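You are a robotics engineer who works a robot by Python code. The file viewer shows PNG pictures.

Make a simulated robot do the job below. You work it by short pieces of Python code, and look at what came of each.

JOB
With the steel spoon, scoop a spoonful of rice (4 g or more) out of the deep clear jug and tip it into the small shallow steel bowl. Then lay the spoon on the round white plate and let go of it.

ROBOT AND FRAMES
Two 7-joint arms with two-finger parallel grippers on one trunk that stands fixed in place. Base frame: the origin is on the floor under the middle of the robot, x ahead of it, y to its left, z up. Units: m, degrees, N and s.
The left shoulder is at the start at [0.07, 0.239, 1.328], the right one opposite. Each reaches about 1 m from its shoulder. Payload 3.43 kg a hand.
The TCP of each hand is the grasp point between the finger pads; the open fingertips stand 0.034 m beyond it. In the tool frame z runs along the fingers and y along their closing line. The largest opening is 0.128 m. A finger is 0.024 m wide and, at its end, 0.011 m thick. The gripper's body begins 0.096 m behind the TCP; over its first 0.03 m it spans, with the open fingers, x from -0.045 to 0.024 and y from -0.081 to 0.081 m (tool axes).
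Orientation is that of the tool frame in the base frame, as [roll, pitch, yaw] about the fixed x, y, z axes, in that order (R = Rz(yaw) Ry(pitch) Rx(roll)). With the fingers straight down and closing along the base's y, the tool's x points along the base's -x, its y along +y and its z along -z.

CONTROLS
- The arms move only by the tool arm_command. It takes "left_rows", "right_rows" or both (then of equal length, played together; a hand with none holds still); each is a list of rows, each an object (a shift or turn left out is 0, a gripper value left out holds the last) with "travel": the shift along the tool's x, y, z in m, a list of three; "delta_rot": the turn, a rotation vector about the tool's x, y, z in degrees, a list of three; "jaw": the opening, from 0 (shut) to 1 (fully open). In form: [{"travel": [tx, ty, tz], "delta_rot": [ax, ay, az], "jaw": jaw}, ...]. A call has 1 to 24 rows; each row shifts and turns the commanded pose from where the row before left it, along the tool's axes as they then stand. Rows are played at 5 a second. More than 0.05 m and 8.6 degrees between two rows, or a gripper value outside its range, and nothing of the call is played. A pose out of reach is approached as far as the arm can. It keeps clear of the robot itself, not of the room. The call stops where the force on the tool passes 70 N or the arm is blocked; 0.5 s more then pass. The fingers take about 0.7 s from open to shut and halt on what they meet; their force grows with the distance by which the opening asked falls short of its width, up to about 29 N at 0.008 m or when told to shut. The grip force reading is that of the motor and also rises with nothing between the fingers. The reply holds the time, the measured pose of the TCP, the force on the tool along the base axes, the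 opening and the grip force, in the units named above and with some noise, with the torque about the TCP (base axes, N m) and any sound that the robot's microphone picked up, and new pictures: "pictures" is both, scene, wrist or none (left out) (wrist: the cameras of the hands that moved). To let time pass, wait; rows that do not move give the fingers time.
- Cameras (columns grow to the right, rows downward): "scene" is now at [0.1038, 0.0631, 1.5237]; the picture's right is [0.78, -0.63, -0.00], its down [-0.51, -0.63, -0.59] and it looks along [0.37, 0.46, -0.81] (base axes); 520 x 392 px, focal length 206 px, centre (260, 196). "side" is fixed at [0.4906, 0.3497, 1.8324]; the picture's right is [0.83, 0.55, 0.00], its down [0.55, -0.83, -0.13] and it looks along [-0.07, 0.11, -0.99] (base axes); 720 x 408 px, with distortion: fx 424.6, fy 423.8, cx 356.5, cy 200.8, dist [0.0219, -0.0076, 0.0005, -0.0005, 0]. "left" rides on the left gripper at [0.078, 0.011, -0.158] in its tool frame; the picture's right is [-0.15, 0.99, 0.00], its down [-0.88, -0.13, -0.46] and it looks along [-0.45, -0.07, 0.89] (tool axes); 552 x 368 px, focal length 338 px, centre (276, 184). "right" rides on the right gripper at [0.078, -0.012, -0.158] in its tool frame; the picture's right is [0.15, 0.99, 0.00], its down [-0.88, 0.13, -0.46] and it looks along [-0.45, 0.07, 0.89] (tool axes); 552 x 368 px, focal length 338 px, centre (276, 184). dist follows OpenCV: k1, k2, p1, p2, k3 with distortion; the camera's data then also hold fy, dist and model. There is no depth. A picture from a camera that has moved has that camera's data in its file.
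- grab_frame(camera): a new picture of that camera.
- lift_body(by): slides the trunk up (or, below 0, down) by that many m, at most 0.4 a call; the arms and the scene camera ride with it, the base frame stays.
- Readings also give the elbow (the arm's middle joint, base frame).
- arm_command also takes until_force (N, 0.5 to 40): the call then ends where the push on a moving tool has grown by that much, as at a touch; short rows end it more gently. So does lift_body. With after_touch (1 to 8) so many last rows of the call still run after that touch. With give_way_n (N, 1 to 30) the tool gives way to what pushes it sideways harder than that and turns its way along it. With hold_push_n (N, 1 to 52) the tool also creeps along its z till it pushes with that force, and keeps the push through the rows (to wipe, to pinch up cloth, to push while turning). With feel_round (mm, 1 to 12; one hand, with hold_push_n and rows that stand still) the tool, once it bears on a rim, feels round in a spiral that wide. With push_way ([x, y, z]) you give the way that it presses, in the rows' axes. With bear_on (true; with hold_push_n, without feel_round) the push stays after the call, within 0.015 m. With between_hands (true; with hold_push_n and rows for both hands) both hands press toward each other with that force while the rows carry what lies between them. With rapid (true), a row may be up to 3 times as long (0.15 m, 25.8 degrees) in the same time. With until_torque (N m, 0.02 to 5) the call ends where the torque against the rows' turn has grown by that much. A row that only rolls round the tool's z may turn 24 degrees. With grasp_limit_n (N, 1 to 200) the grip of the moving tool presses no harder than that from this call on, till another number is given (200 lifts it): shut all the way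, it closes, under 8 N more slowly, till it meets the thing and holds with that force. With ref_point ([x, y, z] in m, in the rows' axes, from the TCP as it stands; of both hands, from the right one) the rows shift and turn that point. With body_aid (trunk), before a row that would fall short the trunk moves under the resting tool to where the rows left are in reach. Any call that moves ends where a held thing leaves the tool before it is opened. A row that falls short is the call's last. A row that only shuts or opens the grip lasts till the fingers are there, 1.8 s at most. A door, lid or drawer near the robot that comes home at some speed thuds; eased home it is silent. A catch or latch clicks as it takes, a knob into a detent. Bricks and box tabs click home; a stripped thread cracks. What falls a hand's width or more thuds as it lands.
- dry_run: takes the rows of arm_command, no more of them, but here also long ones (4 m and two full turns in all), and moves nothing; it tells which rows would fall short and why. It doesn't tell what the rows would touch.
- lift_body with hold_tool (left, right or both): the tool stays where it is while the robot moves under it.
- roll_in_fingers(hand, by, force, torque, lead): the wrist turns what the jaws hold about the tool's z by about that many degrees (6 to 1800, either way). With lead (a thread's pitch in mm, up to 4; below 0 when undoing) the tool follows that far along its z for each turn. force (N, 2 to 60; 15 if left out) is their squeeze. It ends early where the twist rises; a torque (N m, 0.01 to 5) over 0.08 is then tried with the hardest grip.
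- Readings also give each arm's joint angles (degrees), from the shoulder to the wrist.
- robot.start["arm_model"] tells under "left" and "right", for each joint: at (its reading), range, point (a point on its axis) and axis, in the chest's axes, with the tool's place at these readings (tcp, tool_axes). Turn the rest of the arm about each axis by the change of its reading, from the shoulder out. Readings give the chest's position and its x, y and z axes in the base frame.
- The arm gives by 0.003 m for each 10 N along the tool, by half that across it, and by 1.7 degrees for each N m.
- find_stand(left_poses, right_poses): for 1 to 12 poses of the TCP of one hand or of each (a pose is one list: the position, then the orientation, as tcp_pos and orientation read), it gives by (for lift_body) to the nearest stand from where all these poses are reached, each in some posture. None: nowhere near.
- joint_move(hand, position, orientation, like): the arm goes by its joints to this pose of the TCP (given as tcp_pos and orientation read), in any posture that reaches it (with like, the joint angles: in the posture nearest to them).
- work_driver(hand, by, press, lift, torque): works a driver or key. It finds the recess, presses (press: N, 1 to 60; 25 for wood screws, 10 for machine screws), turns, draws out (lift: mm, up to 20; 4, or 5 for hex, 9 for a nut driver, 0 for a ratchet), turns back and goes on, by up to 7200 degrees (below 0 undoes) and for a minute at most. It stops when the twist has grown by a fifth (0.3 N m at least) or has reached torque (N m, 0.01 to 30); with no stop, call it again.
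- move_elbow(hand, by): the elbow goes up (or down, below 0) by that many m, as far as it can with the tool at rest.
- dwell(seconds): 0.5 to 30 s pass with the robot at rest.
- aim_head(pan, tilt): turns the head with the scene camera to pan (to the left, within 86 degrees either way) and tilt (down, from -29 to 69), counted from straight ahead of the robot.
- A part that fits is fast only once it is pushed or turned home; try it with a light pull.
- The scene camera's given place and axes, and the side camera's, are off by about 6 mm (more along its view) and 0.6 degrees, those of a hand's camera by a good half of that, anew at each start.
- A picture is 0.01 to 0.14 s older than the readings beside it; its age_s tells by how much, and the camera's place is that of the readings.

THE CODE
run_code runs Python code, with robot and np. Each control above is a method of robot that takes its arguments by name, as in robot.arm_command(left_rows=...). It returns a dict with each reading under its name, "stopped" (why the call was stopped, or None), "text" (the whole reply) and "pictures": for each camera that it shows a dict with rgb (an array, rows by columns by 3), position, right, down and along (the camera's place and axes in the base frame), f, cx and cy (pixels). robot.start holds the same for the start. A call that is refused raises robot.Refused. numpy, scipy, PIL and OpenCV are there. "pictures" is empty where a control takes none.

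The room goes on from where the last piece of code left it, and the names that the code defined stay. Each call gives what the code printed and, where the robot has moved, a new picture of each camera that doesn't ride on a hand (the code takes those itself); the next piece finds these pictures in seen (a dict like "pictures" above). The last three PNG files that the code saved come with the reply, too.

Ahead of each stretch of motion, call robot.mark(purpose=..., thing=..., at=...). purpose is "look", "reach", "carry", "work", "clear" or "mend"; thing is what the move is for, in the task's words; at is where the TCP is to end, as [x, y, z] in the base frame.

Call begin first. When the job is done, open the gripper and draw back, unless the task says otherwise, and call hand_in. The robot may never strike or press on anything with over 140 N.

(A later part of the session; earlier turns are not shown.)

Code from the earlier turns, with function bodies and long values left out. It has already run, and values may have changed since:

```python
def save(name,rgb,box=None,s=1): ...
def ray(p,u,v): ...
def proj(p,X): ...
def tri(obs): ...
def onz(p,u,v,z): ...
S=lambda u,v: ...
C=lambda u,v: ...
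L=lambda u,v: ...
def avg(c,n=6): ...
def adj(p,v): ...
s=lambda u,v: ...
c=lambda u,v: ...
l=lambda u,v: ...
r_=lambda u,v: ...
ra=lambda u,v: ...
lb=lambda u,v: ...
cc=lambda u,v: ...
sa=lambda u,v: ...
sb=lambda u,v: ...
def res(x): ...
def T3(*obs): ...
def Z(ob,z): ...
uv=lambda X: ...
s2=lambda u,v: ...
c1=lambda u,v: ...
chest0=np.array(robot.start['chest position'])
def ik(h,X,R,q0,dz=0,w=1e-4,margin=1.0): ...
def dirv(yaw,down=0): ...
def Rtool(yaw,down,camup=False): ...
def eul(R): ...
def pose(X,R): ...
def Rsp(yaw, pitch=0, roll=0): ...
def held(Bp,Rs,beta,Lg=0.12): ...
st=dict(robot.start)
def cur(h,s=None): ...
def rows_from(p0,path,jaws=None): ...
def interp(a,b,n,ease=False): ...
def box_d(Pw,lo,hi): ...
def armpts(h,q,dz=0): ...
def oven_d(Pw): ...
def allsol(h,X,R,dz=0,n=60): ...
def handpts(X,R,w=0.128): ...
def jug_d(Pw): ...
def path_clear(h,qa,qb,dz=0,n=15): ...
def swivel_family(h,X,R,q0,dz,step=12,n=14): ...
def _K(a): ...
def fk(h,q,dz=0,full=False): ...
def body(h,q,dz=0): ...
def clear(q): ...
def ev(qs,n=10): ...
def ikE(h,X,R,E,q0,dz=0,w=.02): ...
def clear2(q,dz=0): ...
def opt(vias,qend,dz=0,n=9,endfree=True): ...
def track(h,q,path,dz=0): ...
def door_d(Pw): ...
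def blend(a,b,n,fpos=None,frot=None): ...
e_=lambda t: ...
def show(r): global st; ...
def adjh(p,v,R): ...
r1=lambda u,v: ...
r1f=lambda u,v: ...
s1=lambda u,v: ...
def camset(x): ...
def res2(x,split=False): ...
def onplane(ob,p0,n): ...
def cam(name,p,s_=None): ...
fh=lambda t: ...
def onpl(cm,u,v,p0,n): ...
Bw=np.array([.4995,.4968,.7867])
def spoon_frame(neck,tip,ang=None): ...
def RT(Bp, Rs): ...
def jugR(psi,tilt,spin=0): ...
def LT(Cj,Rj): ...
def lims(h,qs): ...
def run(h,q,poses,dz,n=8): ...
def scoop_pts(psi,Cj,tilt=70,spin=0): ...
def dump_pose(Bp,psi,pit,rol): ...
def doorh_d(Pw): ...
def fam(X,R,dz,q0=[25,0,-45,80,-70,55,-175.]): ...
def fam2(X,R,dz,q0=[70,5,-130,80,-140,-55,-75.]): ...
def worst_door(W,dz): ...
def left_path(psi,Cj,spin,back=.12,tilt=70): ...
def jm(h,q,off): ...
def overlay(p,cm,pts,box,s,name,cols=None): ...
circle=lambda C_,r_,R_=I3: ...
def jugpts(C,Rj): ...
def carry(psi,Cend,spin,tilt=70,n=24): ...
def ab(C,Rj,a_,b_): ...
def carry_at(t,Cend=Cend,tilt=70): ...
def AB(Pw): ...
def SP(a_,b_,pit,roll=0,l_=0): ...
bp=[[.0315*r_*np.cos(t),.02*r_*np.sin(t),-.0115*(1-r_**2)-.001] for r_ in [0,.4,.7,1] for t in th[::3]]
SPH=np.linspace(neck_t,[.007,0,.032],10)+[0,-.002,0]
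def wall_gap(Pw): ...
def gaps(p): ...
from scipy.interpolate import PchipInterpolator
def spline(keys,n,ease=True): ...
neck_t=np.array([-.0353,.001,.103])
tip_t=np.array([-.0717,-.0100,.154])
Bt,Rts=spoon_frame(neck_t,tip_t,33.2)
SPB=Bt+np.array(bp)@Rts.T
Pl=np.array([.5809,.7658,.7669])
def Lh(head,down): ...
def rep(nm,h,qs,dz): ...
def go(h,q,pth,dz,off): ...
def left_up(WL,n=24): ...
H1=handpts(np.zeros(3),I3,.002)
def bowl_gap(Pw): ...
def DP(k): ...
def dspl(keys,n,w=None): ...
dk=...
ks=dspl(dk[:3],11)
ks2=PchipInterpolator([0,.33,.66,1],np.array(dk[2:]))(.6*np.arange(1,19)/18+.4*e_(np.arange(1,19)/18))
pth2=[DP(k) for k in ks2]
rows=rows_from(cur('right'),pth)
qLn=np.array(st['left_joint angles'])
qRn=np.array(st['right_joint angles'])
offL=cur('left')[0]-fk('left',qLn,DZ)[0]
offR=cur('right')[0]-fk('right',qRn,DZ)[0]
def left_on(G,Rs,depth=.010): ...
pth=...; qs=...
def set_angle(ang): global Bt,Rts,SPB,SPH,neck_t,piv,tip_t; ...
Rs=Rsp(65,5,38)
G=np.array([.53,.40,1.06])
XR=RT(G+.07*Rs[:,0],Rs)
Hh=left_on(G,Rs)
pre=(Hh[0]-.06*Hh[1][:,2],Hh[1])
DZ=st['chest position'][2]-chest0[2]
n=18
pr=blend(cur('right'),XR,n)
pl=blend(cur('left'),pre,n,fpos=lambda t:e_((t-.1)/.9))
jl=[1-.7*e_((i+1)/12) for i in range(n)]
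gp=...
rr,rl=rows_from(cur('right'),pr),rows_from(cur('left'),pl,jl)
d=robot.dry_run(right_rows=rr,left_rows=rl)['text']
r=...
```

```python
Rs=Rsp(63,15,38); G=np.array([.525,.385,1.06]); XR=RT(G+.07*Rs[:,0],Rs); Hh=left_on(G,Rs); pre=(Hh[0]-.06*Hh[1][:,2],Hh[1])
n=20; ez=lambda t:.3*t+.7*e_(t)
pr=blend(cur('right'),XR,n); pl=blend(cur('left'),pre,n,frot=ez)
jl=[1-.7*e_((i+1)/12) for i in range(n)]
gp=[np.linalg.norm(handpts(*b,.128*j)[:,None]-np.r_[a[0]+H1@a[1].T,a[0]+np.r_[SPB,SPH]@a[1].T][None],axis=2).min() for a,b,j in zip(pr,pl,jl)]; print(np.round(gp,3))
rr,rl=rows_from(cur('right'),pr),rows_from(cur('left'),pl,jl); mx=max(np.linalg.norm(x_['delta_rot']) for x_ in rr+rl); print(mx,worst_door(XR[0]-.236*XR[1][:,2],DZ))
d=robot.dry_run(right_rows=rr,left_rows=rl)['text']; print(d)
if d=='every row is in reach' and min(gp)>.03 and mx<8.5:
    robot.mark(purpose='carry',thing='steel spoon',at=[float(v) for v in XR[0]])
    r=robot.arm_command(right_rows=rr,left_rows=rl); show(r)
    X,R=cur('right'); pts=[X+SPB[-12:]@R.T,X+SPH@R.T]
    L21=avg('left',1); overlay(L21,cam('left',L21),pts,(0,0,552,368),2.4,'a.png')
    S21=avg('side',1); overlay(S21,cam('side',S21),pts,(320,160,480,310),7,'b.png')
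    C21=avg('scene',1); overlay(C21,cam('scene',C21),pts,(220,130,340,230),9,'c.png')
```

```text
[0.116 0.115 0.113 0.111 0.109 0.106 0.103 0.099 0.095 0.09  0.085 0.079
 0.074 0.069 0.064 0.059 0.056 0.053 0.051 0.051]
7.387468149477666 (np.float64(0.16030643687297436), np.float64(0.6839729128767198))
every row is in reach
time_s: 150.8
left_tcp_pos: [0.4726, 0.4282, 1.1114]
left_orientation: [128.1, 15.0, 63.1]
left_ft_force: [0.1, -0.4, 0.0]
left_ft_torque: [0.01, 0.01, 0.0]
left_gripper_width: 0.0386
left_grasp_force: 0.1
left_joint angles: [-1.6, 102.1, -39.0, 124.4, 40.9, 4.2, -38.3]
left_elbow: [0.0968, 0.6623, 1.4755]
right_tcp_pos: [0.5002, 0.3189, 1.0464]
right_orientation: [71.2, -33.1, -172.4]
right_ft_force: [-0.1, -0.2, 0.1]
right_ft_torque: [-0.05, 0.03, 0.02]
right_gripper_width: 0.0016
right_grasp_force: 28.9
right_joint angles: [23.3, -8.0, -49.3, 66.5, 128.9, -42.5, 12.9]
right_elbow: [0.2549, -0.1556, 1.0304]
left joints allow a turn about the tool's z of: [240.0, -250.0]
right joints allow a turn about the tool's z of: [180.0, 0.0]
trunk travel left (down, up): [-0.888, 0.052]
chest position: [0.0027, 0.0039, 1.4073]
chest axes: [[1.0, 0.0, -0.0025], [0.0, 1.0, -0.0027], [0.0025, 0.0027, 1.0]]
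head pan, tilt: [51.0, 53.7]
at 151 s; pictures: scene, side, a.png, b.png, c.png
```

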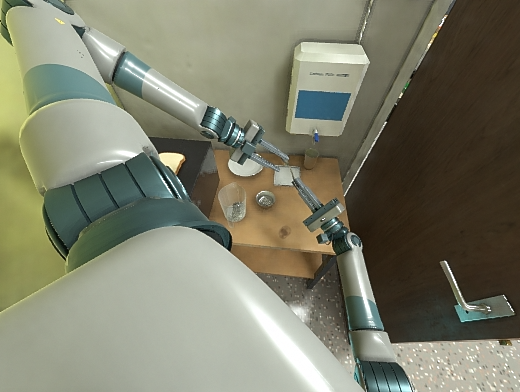

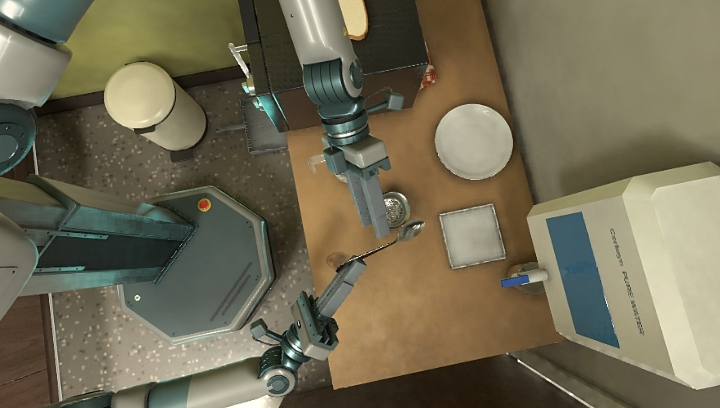

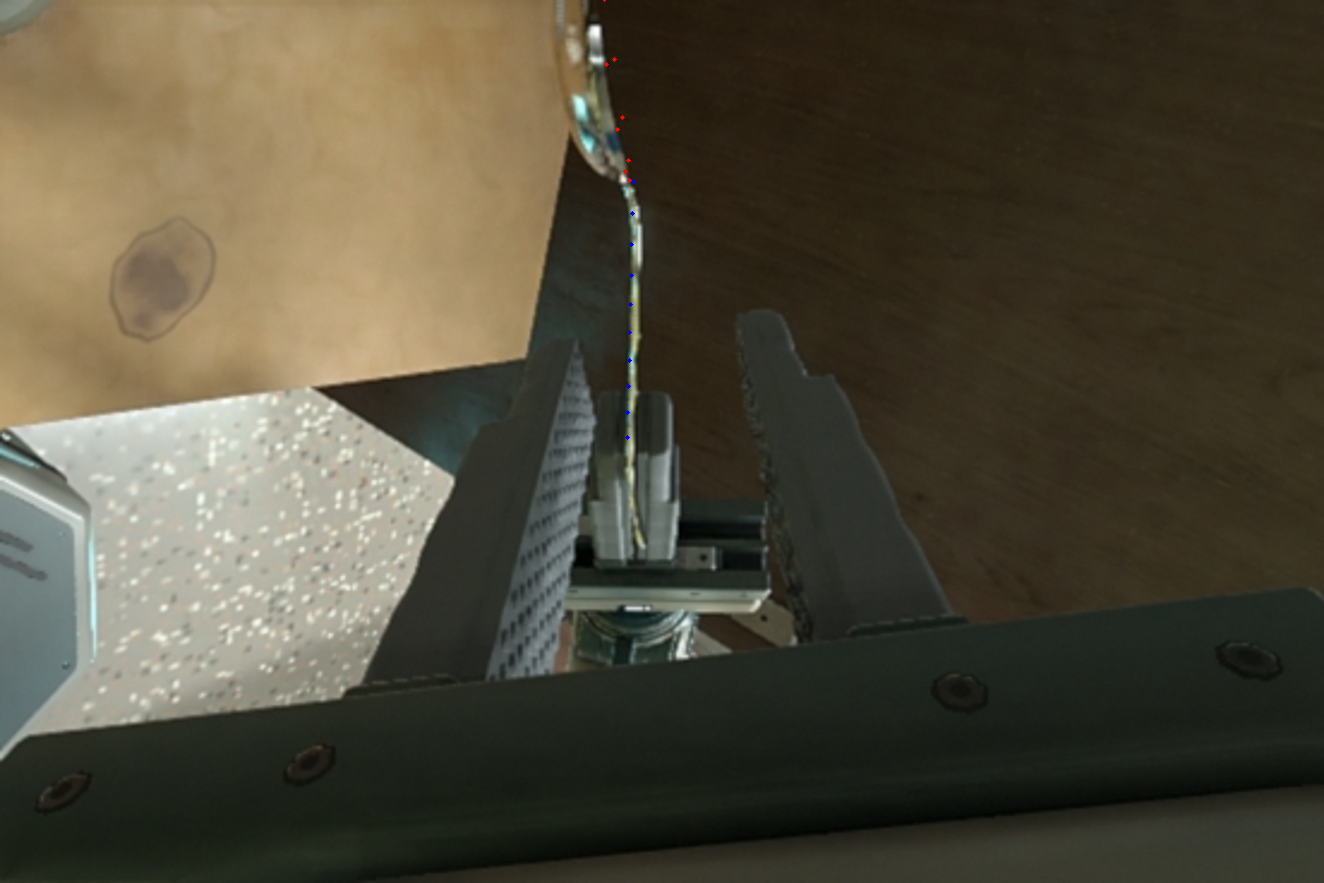

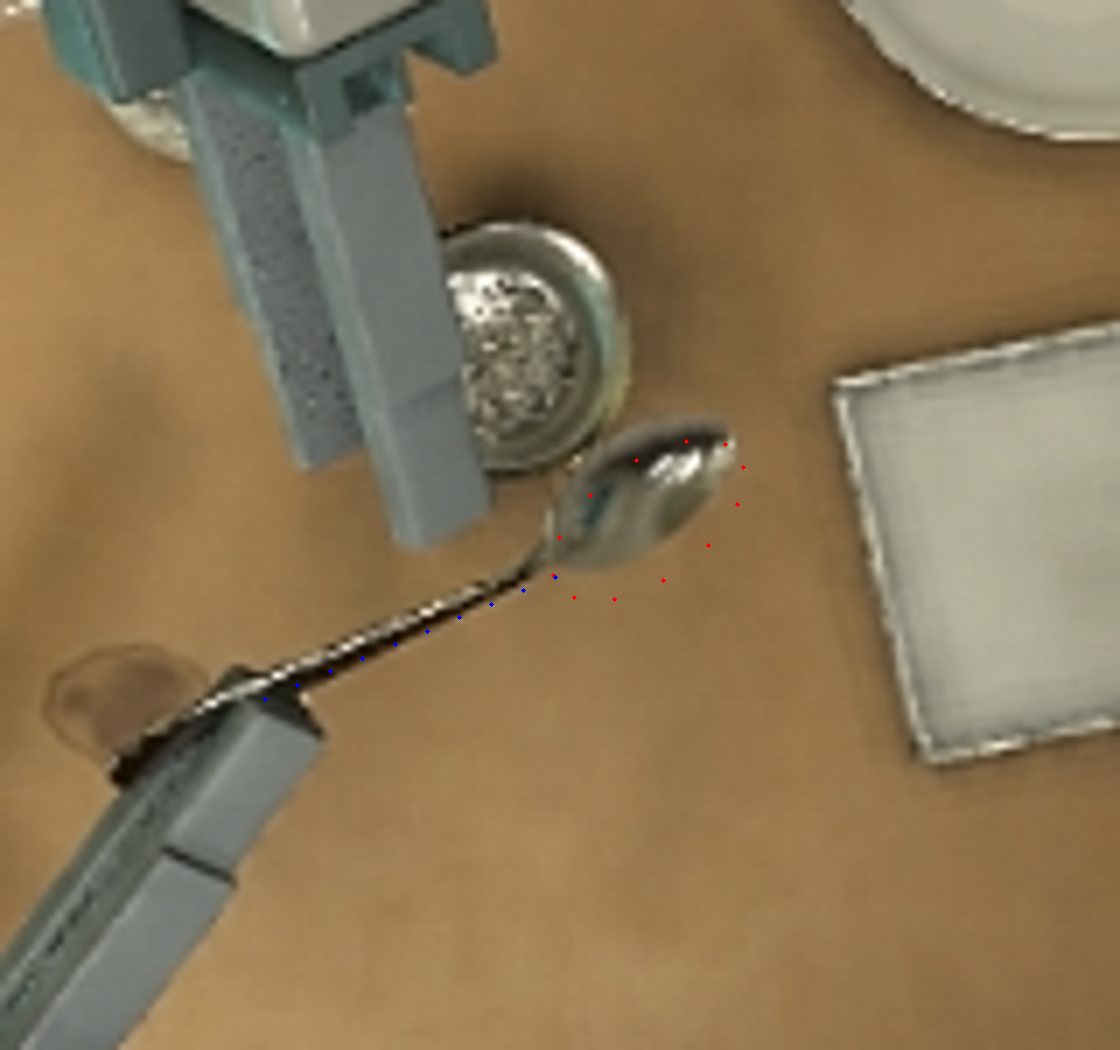

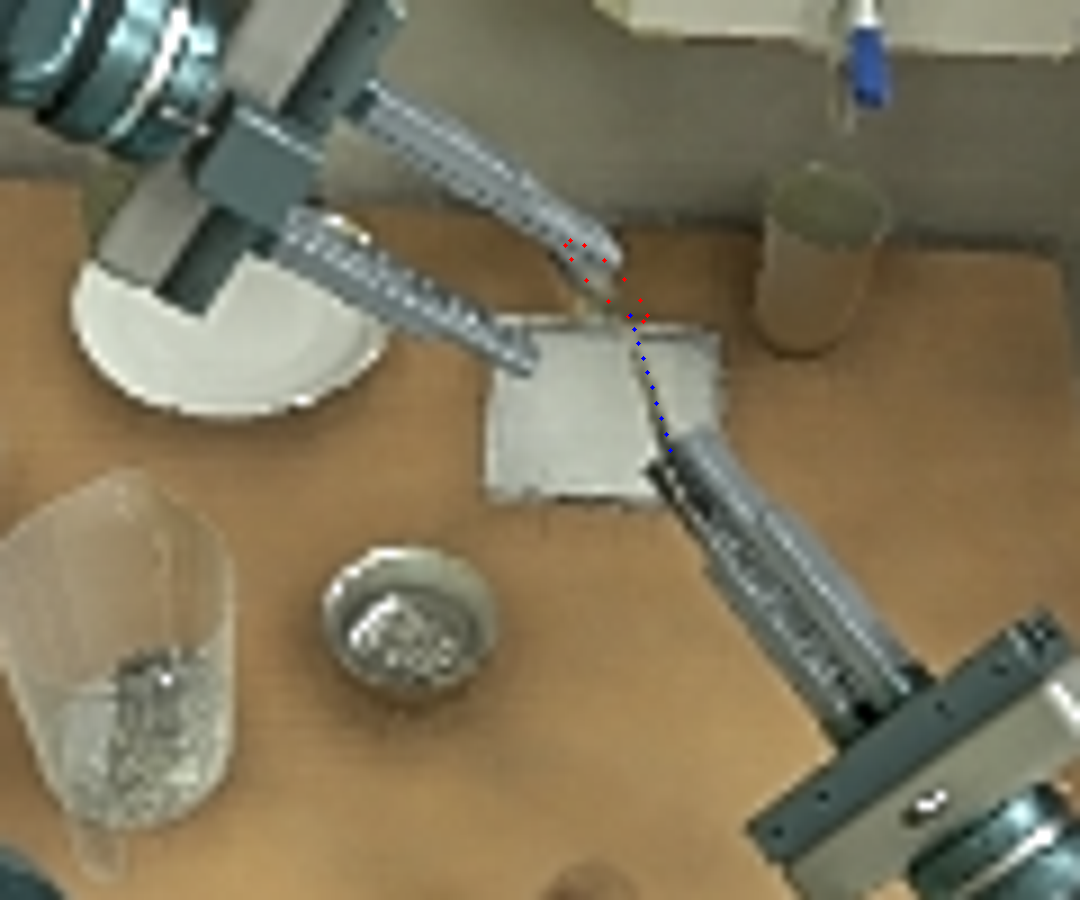

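```python
X,R=cur('right'); cS=cam('side',S21)
for u,v,yy in [(542,556,0),(400,628,0.001),(300,675,0),(733,437,-.012),(115,775,.004)]:
    p=R.T@(onpl(cS,320+u/7,160+v/7,X+yy*R[:,1],R[:,1])-X); print(p,np.degrees(np.arctan2(-(p[0]-piv[0]),p[2]-piv[2])))
nk_=R.T@(onpl(cS,320+542/7,160+556/7,X,R[:,1])-X); p3=R.T@(onpl(cS,320+300/7,160+675/7,X,R[:,1])-X)
dh=(nk_-p3)/np.linalg.norm(nk_-p3); Gt=nk_-.029*dh+[0,.001,0]; print(np.degrees(np.arctan2(-dh[0],dh[2])),Gt)
xL=R@dh; yL=R[:,1]; RL=np.c_[xL,yL,np.cross(xL,yL)]; Gw=X+R@Gt; XL=Gw-(.034-.010)*RL[:,2]
# check against the left camera: where the handle lies across the pads
cL=cam('left',L21); Xl,Rl=cur('left')
for u,v in [(637,240),(636,275),(635,310)]:
    p=onpl(cL,u/2.4,v/2.4,Gw,RL[:,2]); print('left cam',RL.T@(p-Gw))
pth=blend(cur('left'),(XL,RL),8); rows=rows_from(cur('left'),pth,[.3,.3,.3,.28,.25,.22,.2,.2]); d=robot.dry_run(left_rows=rows)['text']; print(d)
if d=='every row is in reach':
    robot.mark(purpose='reach',thing='steel spoon',at=[float(v) for v in XL])
    r=robot.arm_command(left_rows=rows); show(r)
    Xl,Rl=cur('left'); print('pose err',Rl.T@(XL-Xl))
    L22=avg('left',1); cL=cam('left',L22); overlay(L22,cL,[[Xl+Rl@[x_,0,.024] for x_ in [-.012,0,.012]]],(150,20,400,290),4,'a.png')
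    S22=avg('side',1); save('b.png',S22['rgb'],box=(330,195,440,295),s=9)
    R22=avg('right',1); save('c.png',R22['rgb'],s=2)
```

```text
[-0.0366  0.      0.1005] 32.7835328993799
[-0.0128  0.001   0.0657] 31.080163490881258
[ 0.0032 -0.      0.042 ] 23.545668333594822
[-0.0734 -0.012   0.1518] 34.05154411353551
[ 0.0339  0.004  -0.0023] -142.43400611522645
34.19859724342069 [-0.0203  0.001   0.0765]
left cam [ 0.0154  0.0015 -0.    ]
left cam [ 0.0049  0.0013 -0.    ]
left cam [-0.0062  0.0011 -0.    ]
every row is in reach
time_s: 153.1
left_tcp_pos: [0.5055, 0.4038, 1.0714]
left_orientation: [127.2, 5.1, 59.3]
left_ft_force: [-0.3, -1.1, 0.3]
left_ft_torque: [-0.02, -0.01, 0.01]
left_gripper_width: 0.0251
left_grasp_force: 0.0
left_joint angles: [-54.3, 92.5, 17.6, 122.8, 31.6, -7.5, -43.0]
left_elbow: [0.1074, 0.6663, 1.3998]
right_tcp_pos: [0.5006, 0.3192, 1.046]
right_orientation: [71.2, -33.1, -172.4]
right_ft_force: [0.0, 0.4, -0.1]
right_ft_torque: [-0.03, 0.04, 0.0]
right_gripper_width: 0.0016
right_grasp_force: 29.1
right_joint angles: [23.3, -8.1, -49.2, 66.3, 129.0, -42.7, 12.7]
right_elbow: [0.2549, -0.1556, 1.0304]
left joints allow a turn about the tool's z of: [250.0, -230.0]
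trunk travel left (down, up): [-0.888, 0.052]
chest position: [0.0028, 0.0038, 1.4073]
chest axes: [[1.0, 0.0, -0.0026], [0.0, 1.0, -0.0026], [0.0026, 0.0026, 1.0]]
head pan, tilt: [51.0, 53.7]
pose err [ 0.0013 -0.0004 -0.0005]
at 153 s; pictures: scene, side, a.png, b.png, c.png
```

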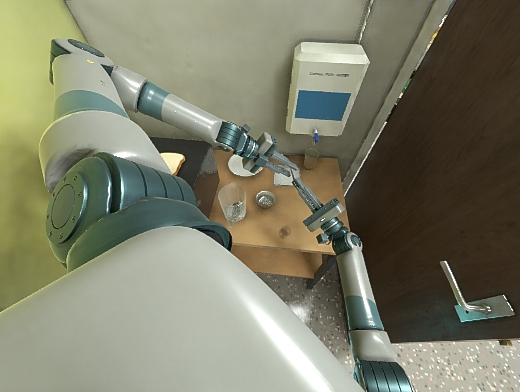

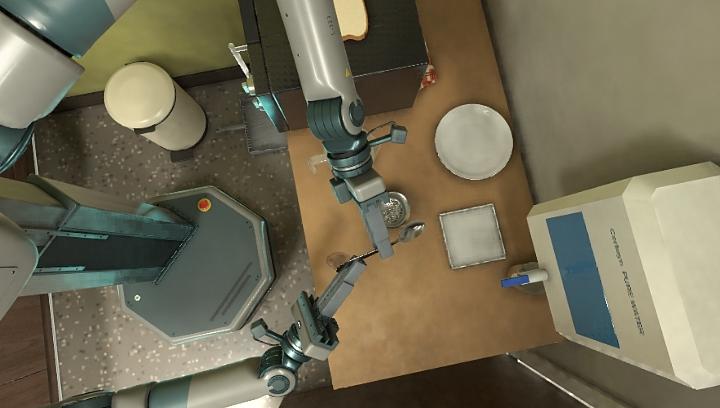

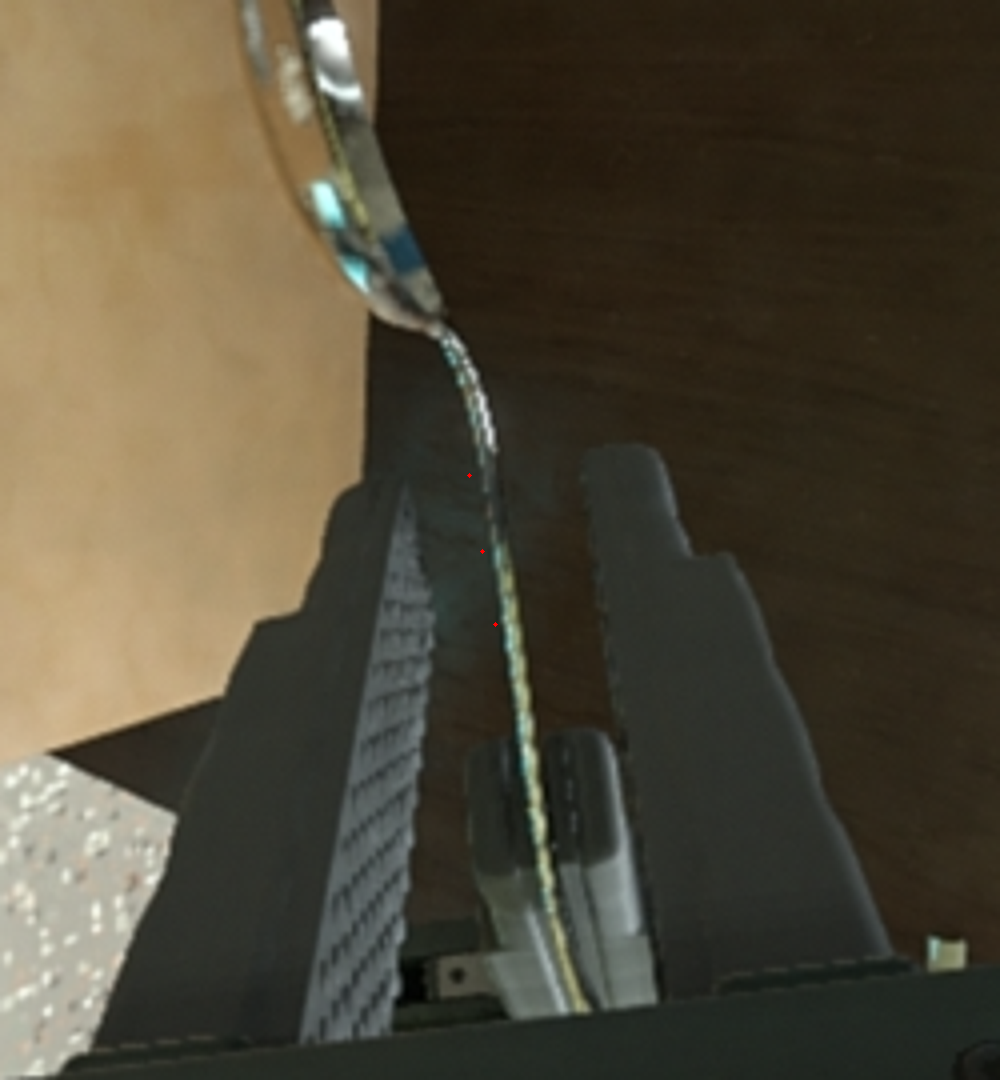

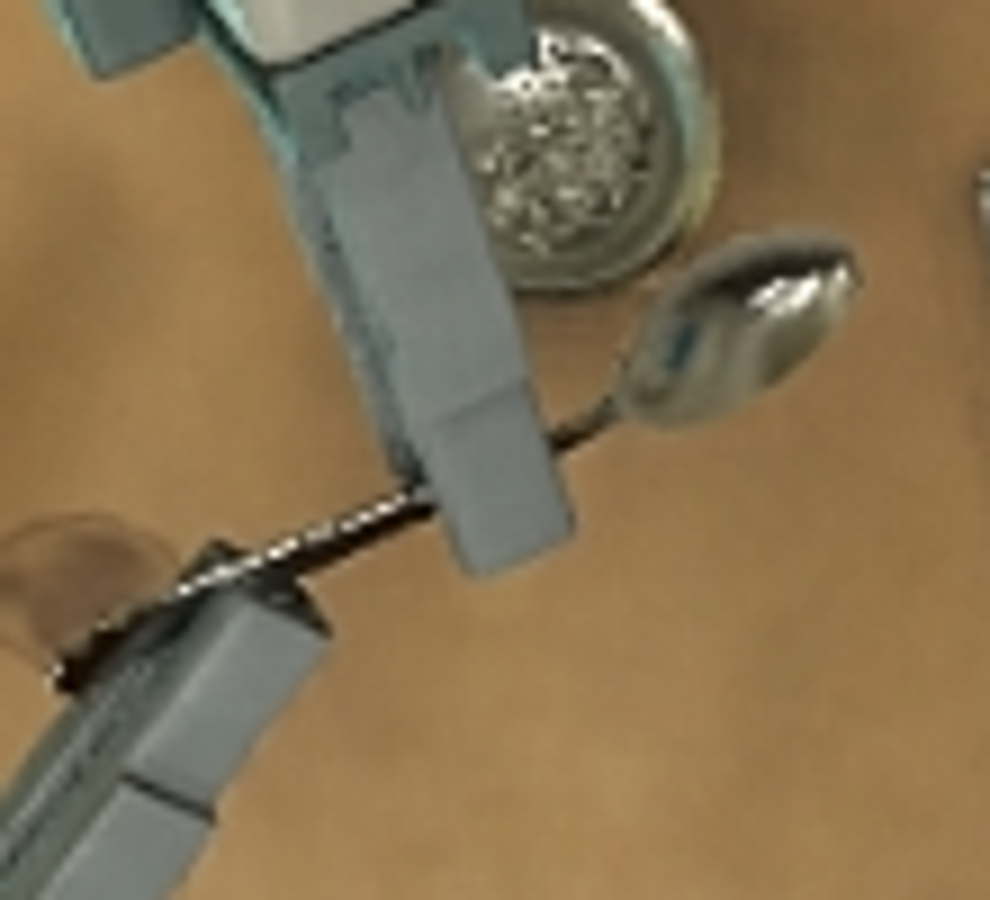

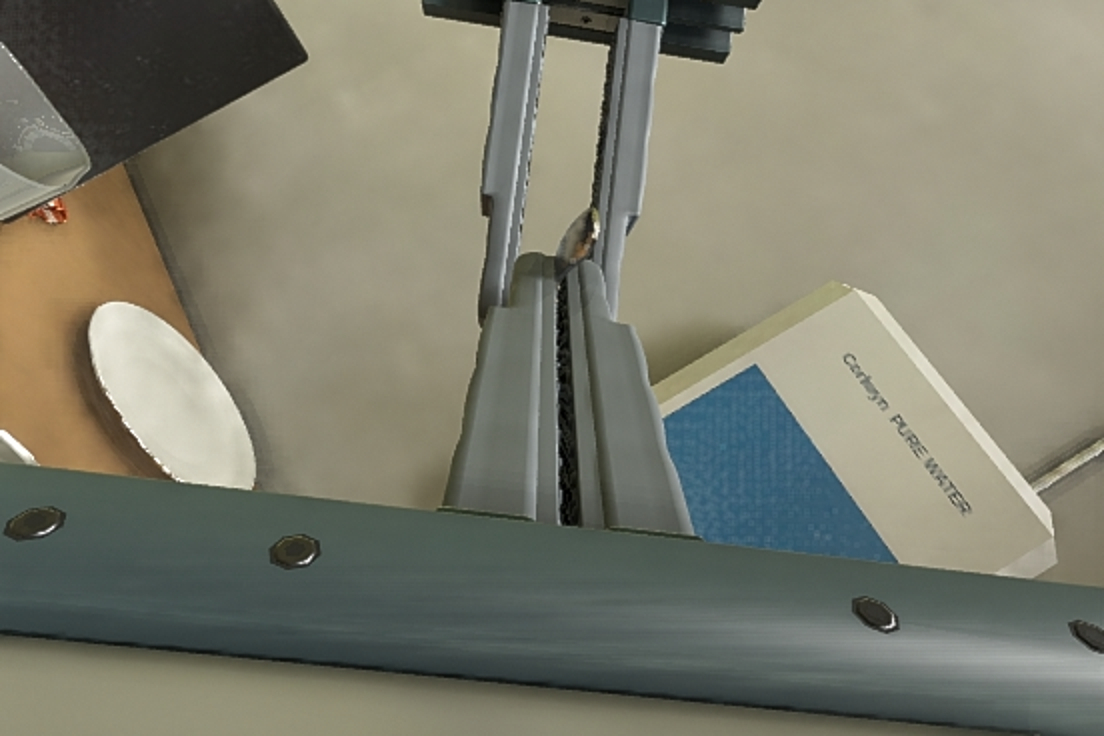

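```python
r=robot.arm_command(left_rows=[{'jaw':.08},{'jaw':0.0},{'jaw':0.0}]); show(r)
if st['left_grasp_force']>20 and .0005<st['left_gripper_width']<.006:
    a=cur('right'); X,R=a; back=X-.085*R[:,2]+[-.015,0,0]
    pth=[a]*2+blend(a,(back,R),9)
    rows=rows_from(a,pth,[.2,.3]+[.3]*9); d=robot.dry_run(right_rows=rows)['text']; print(d,worst_door(back-.236*R[:,2],DZ),doorh_d(handpts(back,R)))
    robot.mark(purpose='clear',thing='steel spoon',at=[float(v) for v in back])
    r=robot.arm_command(right_rows=rows); show(r)
    L23=avg('left',1); save('a.png',L23['rgb'],s=2)
    S23=avg('side',2); save('b.png',S23['rgb'],box=(320,195,440,305),s=9)
    C23=avg('scene',2); save('c.png',C23['rgb'],box=(250,135,330,215),s=12)
```

```text
time_s: 155.1
left_tcp_pos: [0.505, 0.404, 1.0719]
left_orientation: [127.3, 4.6, 59.1]
left_ft_force: [-0.8, -1.8, 0.1]
left_mean force: [-0.38, -0.2, -0.02]
left_ft_torque: [0.15, 0.02, -0.09]
left_gripper_width: 0.0016
left_grasp_force: 29.3
left_joint angles: [-53.2, 92.4, 16.7, 123.0, 32.3, -7.9, -44.2]
left_elbow: [0.1101, 0.667, 1.3963]
right_tcp_pos: [0.4984, 0.3199, 1.0482]
right_orientation: [71.2, -33.1, -172.4]
right_ft_force: [0.7, 0.6, 1.7]
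right_mean force: [0.73, 0.27, -0.14]
right_ft_torque: [-0.04, 0.03, 0.0]
right_gripper_width: 0.0016
right_grasp_force: 29.0
right_joint angles: [23.3, -8.2, -49.2, 66.3, 128.9, -42.6, 12.8]
right_elbow: [0.2565, -0.1524, 1.0289]
left joints allow a turn about the tool's z of: [250.0, -230.0]
trunk travel left (down, up): [-0.888, 0.052]
chest position: [0.0028, 0.0038, 1.4073]
chest axes: [[1.0, 0.0, -0.0026], [0.0, 1.0, -0.0026], [0.0026, 0.0026, 1.0]]
head pan, tilt: [51.0, 53.7]
every row is in reach (np.float64(0.11440380458312627), np.float64(0.6479749897704828)) 0.14224511472982243
time_s: 158.0
left_tcp_pos: [0.5051, 0.4052, 1.0723]
left_orientation: [127.1, 4.8, 59.1]
left_ft_force: [-0.1, -0.1, 0.3]
left_ft_torque: [-0.06, 0.05, 0.05]
left_gripper_width: 0.0016
left_grasp_force: 28.9
left_joint angles: [-52.8, 92.3, 16.4, 122.9, 32.7, -7.7, -44.4]
left_elbow: [0.1101, 0.667, 1.3963]
right_tcp_pos: [0.4817, 0.2367, 1.0234]
right_orientation: [71.3, -33.2, -172.5]
right_ft_force: [-1.0, -0.7, -0.1]
right_ft_torque: [-0.01, 0.01, -0.02]
right_gripper_width: 0.0388
right_grasp_force: 0.1
right_joint angles: [18.6, 1.4, -48.1, 75.7, 130.2, -44.7, 14.0]
right_elbow: [0.2254, -0.2285, 1.009]
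right joints allow a turn about the tool's z of: [180.0, -130.0]
trunk travel left (down, up): [-0.888, 0.052]
chest position: [0.0029, 0.0027, 1.4077]
chest axes: [[1.0, 0.0, -0.0025], [0.0, 1.0, -0.0022], [0.0025, 0.0022, 1.0]]
head pan, tilt: [51.0, 53.7]
at 158 s; pictures: scene, side, a.png, b.png, c.png
```

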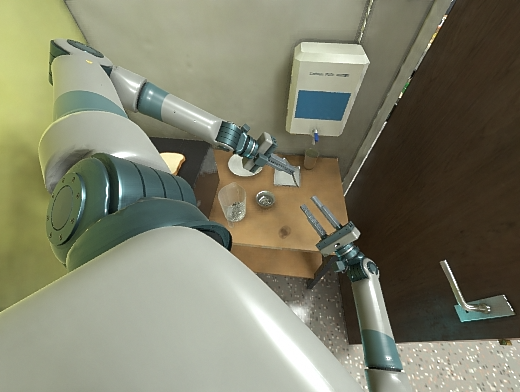

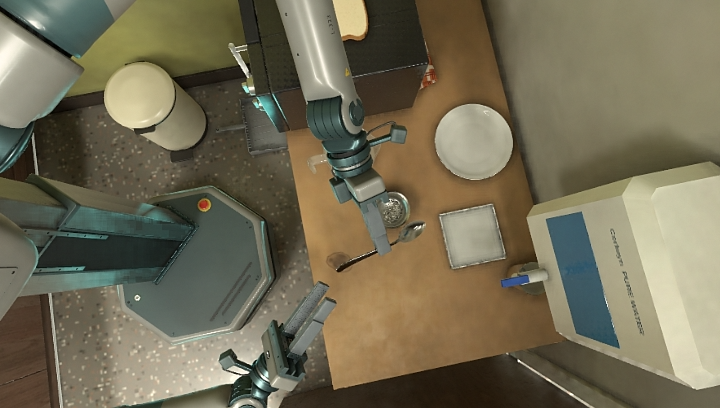

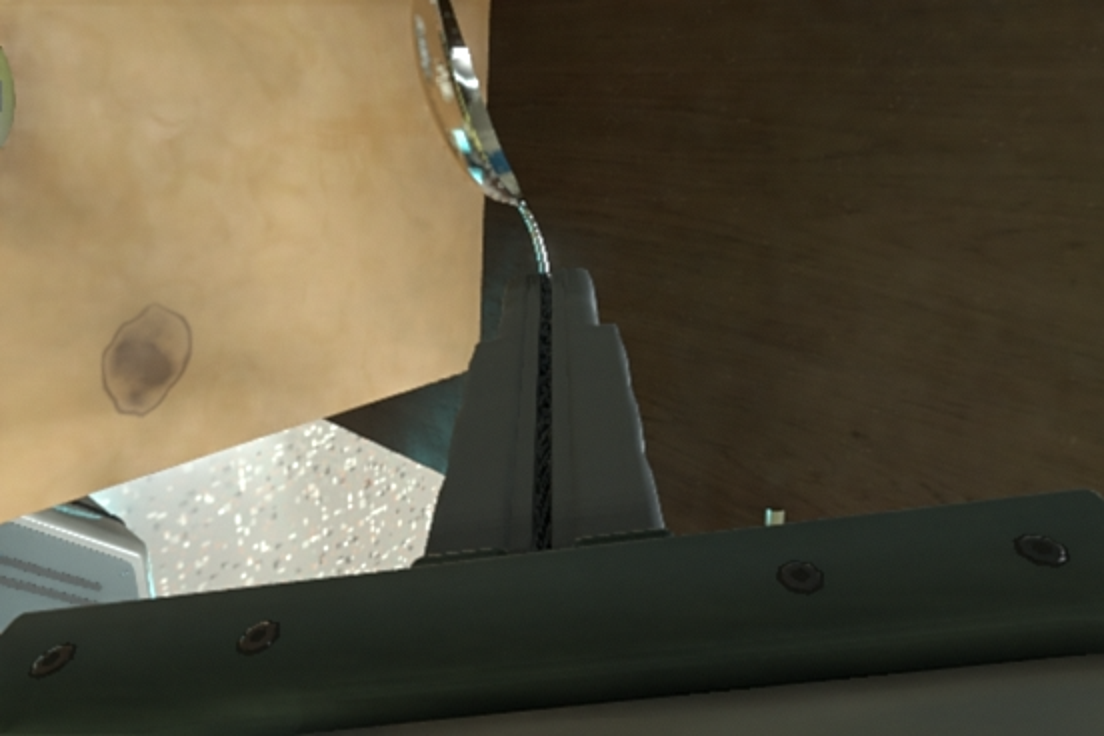

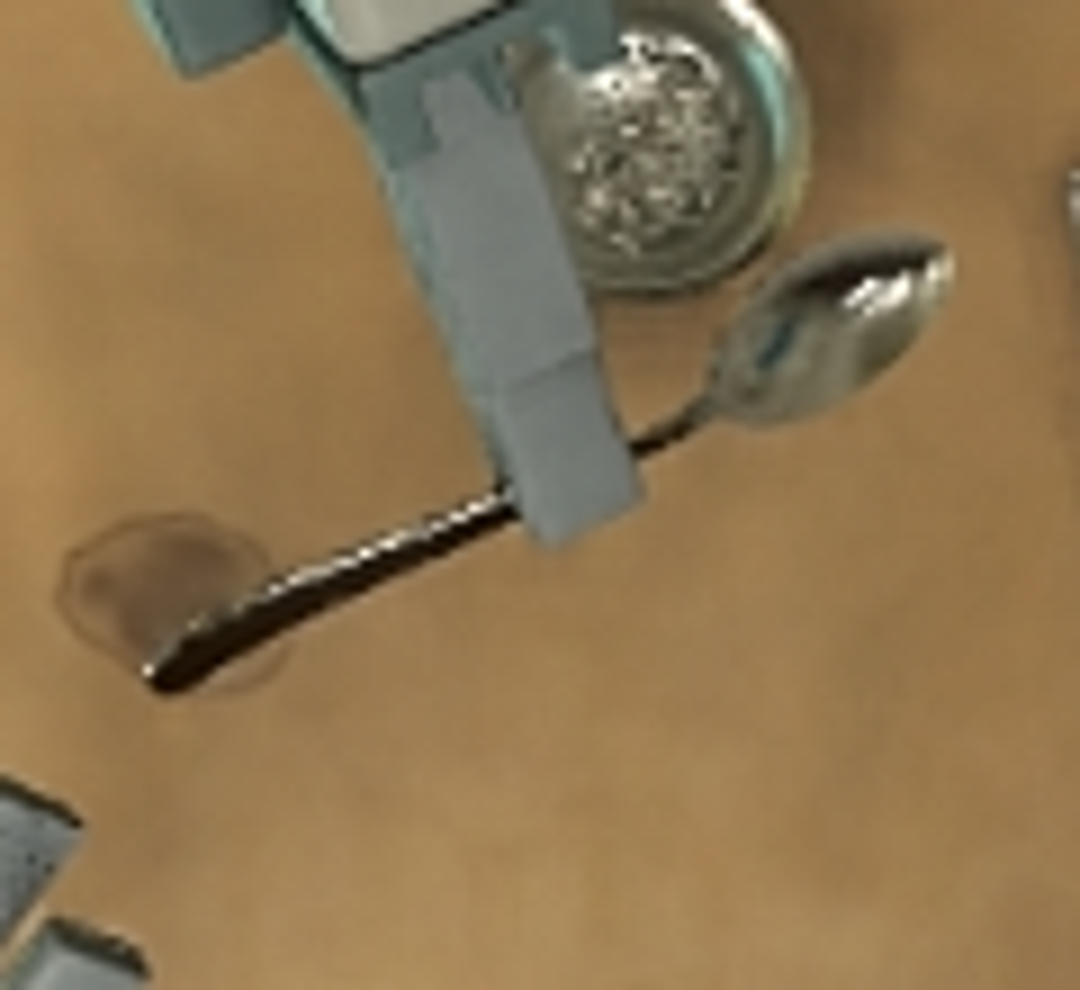

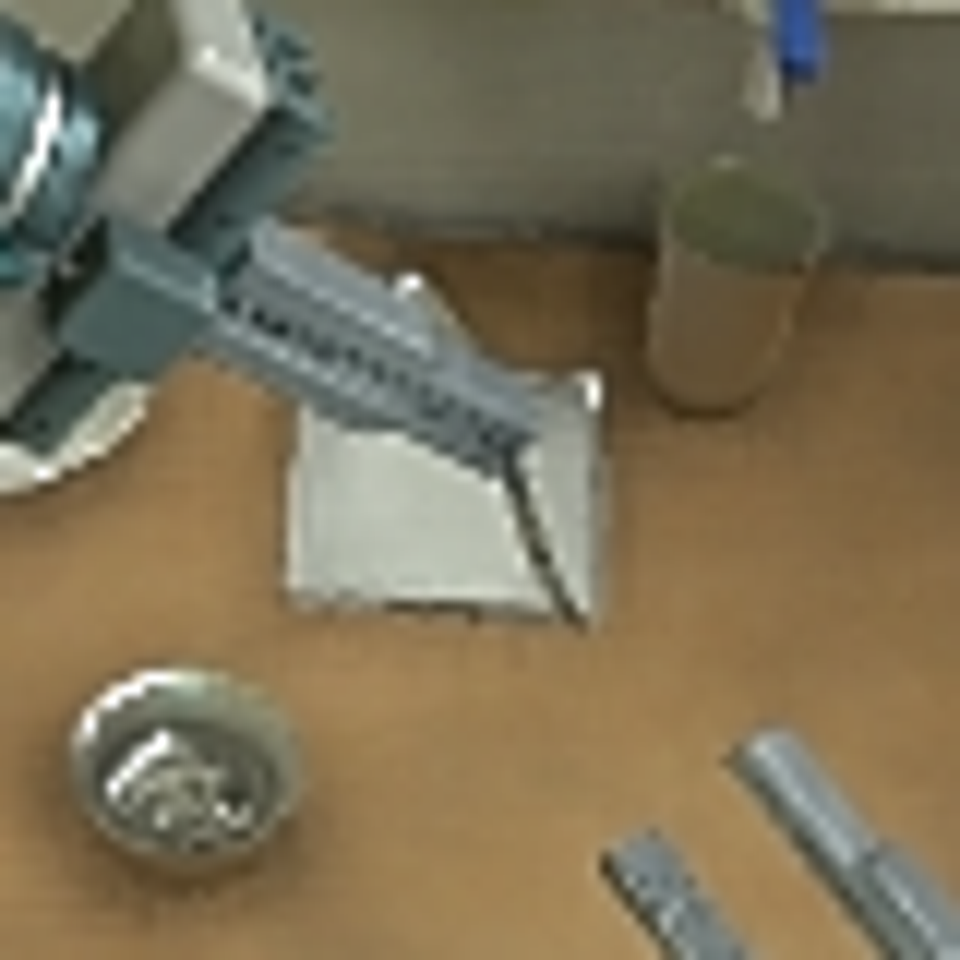

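```python
import inspect
print(DZ, offL, offR, Pl)
print({k:v for k,v in st.items() if k not in ('pictures','text')})
p=robot.grab_frame(camera='side')
print(p.keys())
```

```text
0.08040000000000003 [ 0.0043  0.0022 -0.0053] [ 0.0033  0.0018 -0.0042] [0.5809 0.7658 0.7669]
{'stopped': None, 'time_s': 158.0, 'left_tcp_pos': [0.5051, 0.4052, 1.0723], 'left_orientation': [127.1, 4.8, 59.1], 'left_ft_force': [-0.1, -0.1, 0.3], 'left_ft_torque': [-0.06, 0.05, 0.05], 'left_gripper_width': 0.0016, 'left_grasp_force': 28.9, 'left_joint angles': [-52.8, 92.3, 16.4, 122.9, 32.7, -7.7, -44.4], 'left_elbow': [0.1101, 0.667, 1.3963], 'right_tcp_pos': [0.4817, 0.2367, 1.0234], 'right_orientation': [71.3, -33.2, -172.5], 'right_ft_force': [-1.0, -0.7, -0.1], 'right_ft_torque': [-0.01, 0.01, -0.02], 'right_gripper_width': 0.0388, 'right_grasp_force': 0.1, 'right_joint angles': [18.6, 1.4, -48.1, 75.7, 130.2, -44.7, 14.0], 'right_elbow': [0.2254, -0.2285, 1.009], 'trunk travel left (down, up)': [-0.888, 0.052], 'chest position': [0.0029, 0.0027, 1.4077], 'chest axes': [[1.0, 0.0, -0.0025], [0.0, 1.0, -0.0022], [0.0025, 0.0022, 1.0]], 'head pan, tilt': [51.0, 53.7], 'arm_model': {'left': {'at': [14.33, 84.51, -10.19, 114.82, 86.81, -95.96, 25.84], 'range': [[-66.0, 170.0], [-23.0, 147.0], [-147.0, 147.0], [2.0, 144.0], [-164.0, 164.0], [-115.0, 115.0], [-172.0, 172.0]], 'point': [[0.0653, 0.1604, 0.0009], [0.0653, 0.2366, 0.0011], [0.0684, 0.3645, -0.0105], [0.1081, 0.6625, -0.0351], [0.2188, 0.6451, -0.0252], [0.4236, 0.5459, -0.0006], [0.4239, 0.5461, -0.0556]], 'axis': [[0.0, -1.0, -0.0022], [0.968, -0.0005, 0.251], [-0.024, -0.9956, 0.0905], [0.0747, -0.092, -0.993], [-0.8947, 0.4334, -0.1075], [-0.4354, -0.9002, -0.0053], [-0.0056, -0.0032, 1.0]], 'slides': [False, False, False, False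, False, False, False], 'tcp': [0.425, 0.5467, -0.2366], 'tool_axes': [[-1.0, -0.0005, -0.0056], [-0.0005, 1.0, 0.0032], [0.0056, 0.0032, -1.0]]}, 'right': {'at': [71.2, 8.71, -69.43, 83.53, -111.22, 104.33, -111.3], 'range': [[-66.0, 170.0], [-23.0, 147.0], [-147.0, 147.0], [2.0, 144.0], [-164.0, 164.0], [-115.0, 115.0], [-172.0, 172.0]], 'point': [[0.0653, -0.1662, 0.0002], [0.0653, -0.2423, 0.0001], [0.1857, -0.2617, -0.0405], [0.4747, -0.2767, -0.1256], [0.5419, -0.1878, -0.1097], [0.6221, 0.0186, -0.0519], [0.6224, 0.0188, -0.1069]], 'axis': [[0.0, -1.0, -0.0022], [-0.3188, 0.002, -0.9478], [0.9369, -0.1507, -0.3155], [0.2481, -0.3493, 0.9036], [0.3503, 0.9019, 0.2525], [-0.9317, 0.3631, -0.0044], [0.006, 0.0032, -1.0]], 'slides': [False, False, False, False, False, False, False], 'tcp': [0.6235, 0.0194, -0.2879], 'tool_axes': [[-1.0, -0.0001, -0.006], [-0.0001, 1.0, 0.0032], [0.006, 0.0032, -1.0]]}}, "right joints allow a turn about the tool's z of": [180.0, -130.0], 'stopped in row 13 (right hand)': "the force on the tool changed by as much as was asked; the commanded pose now lies on the row's line, as far along as the tool got", 'left_mean force': [-0.38, -0.2, -0.02], 'right_mean force': [0.73, 0.27, -0.14], "left joints allow a turn about the tool's z of": [250.0, -230.0], 'stopped in row 7 (left hand)': "the force on the tool changed by as much as was asked; the commanded pose now lies on the row's line, as far along as the tool got"}
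dict_keys(['stopped', 'text', 'taken', 'pictures'])
at 158 s; pictures: none, as the robot has not moved
```

```python
pS=avg('side',4); pC=avg('scene',4); pL=avg('left',4)
save('a_side.png',pS['rgb'],None,1.8); save('a_scene.png',pC['rgb'],None,2.2); save('a_left.png',pL['rgb'],None,2)
```

```text
at 158 s; pictures: a_side.png, a_scene.png, a_left.png
```

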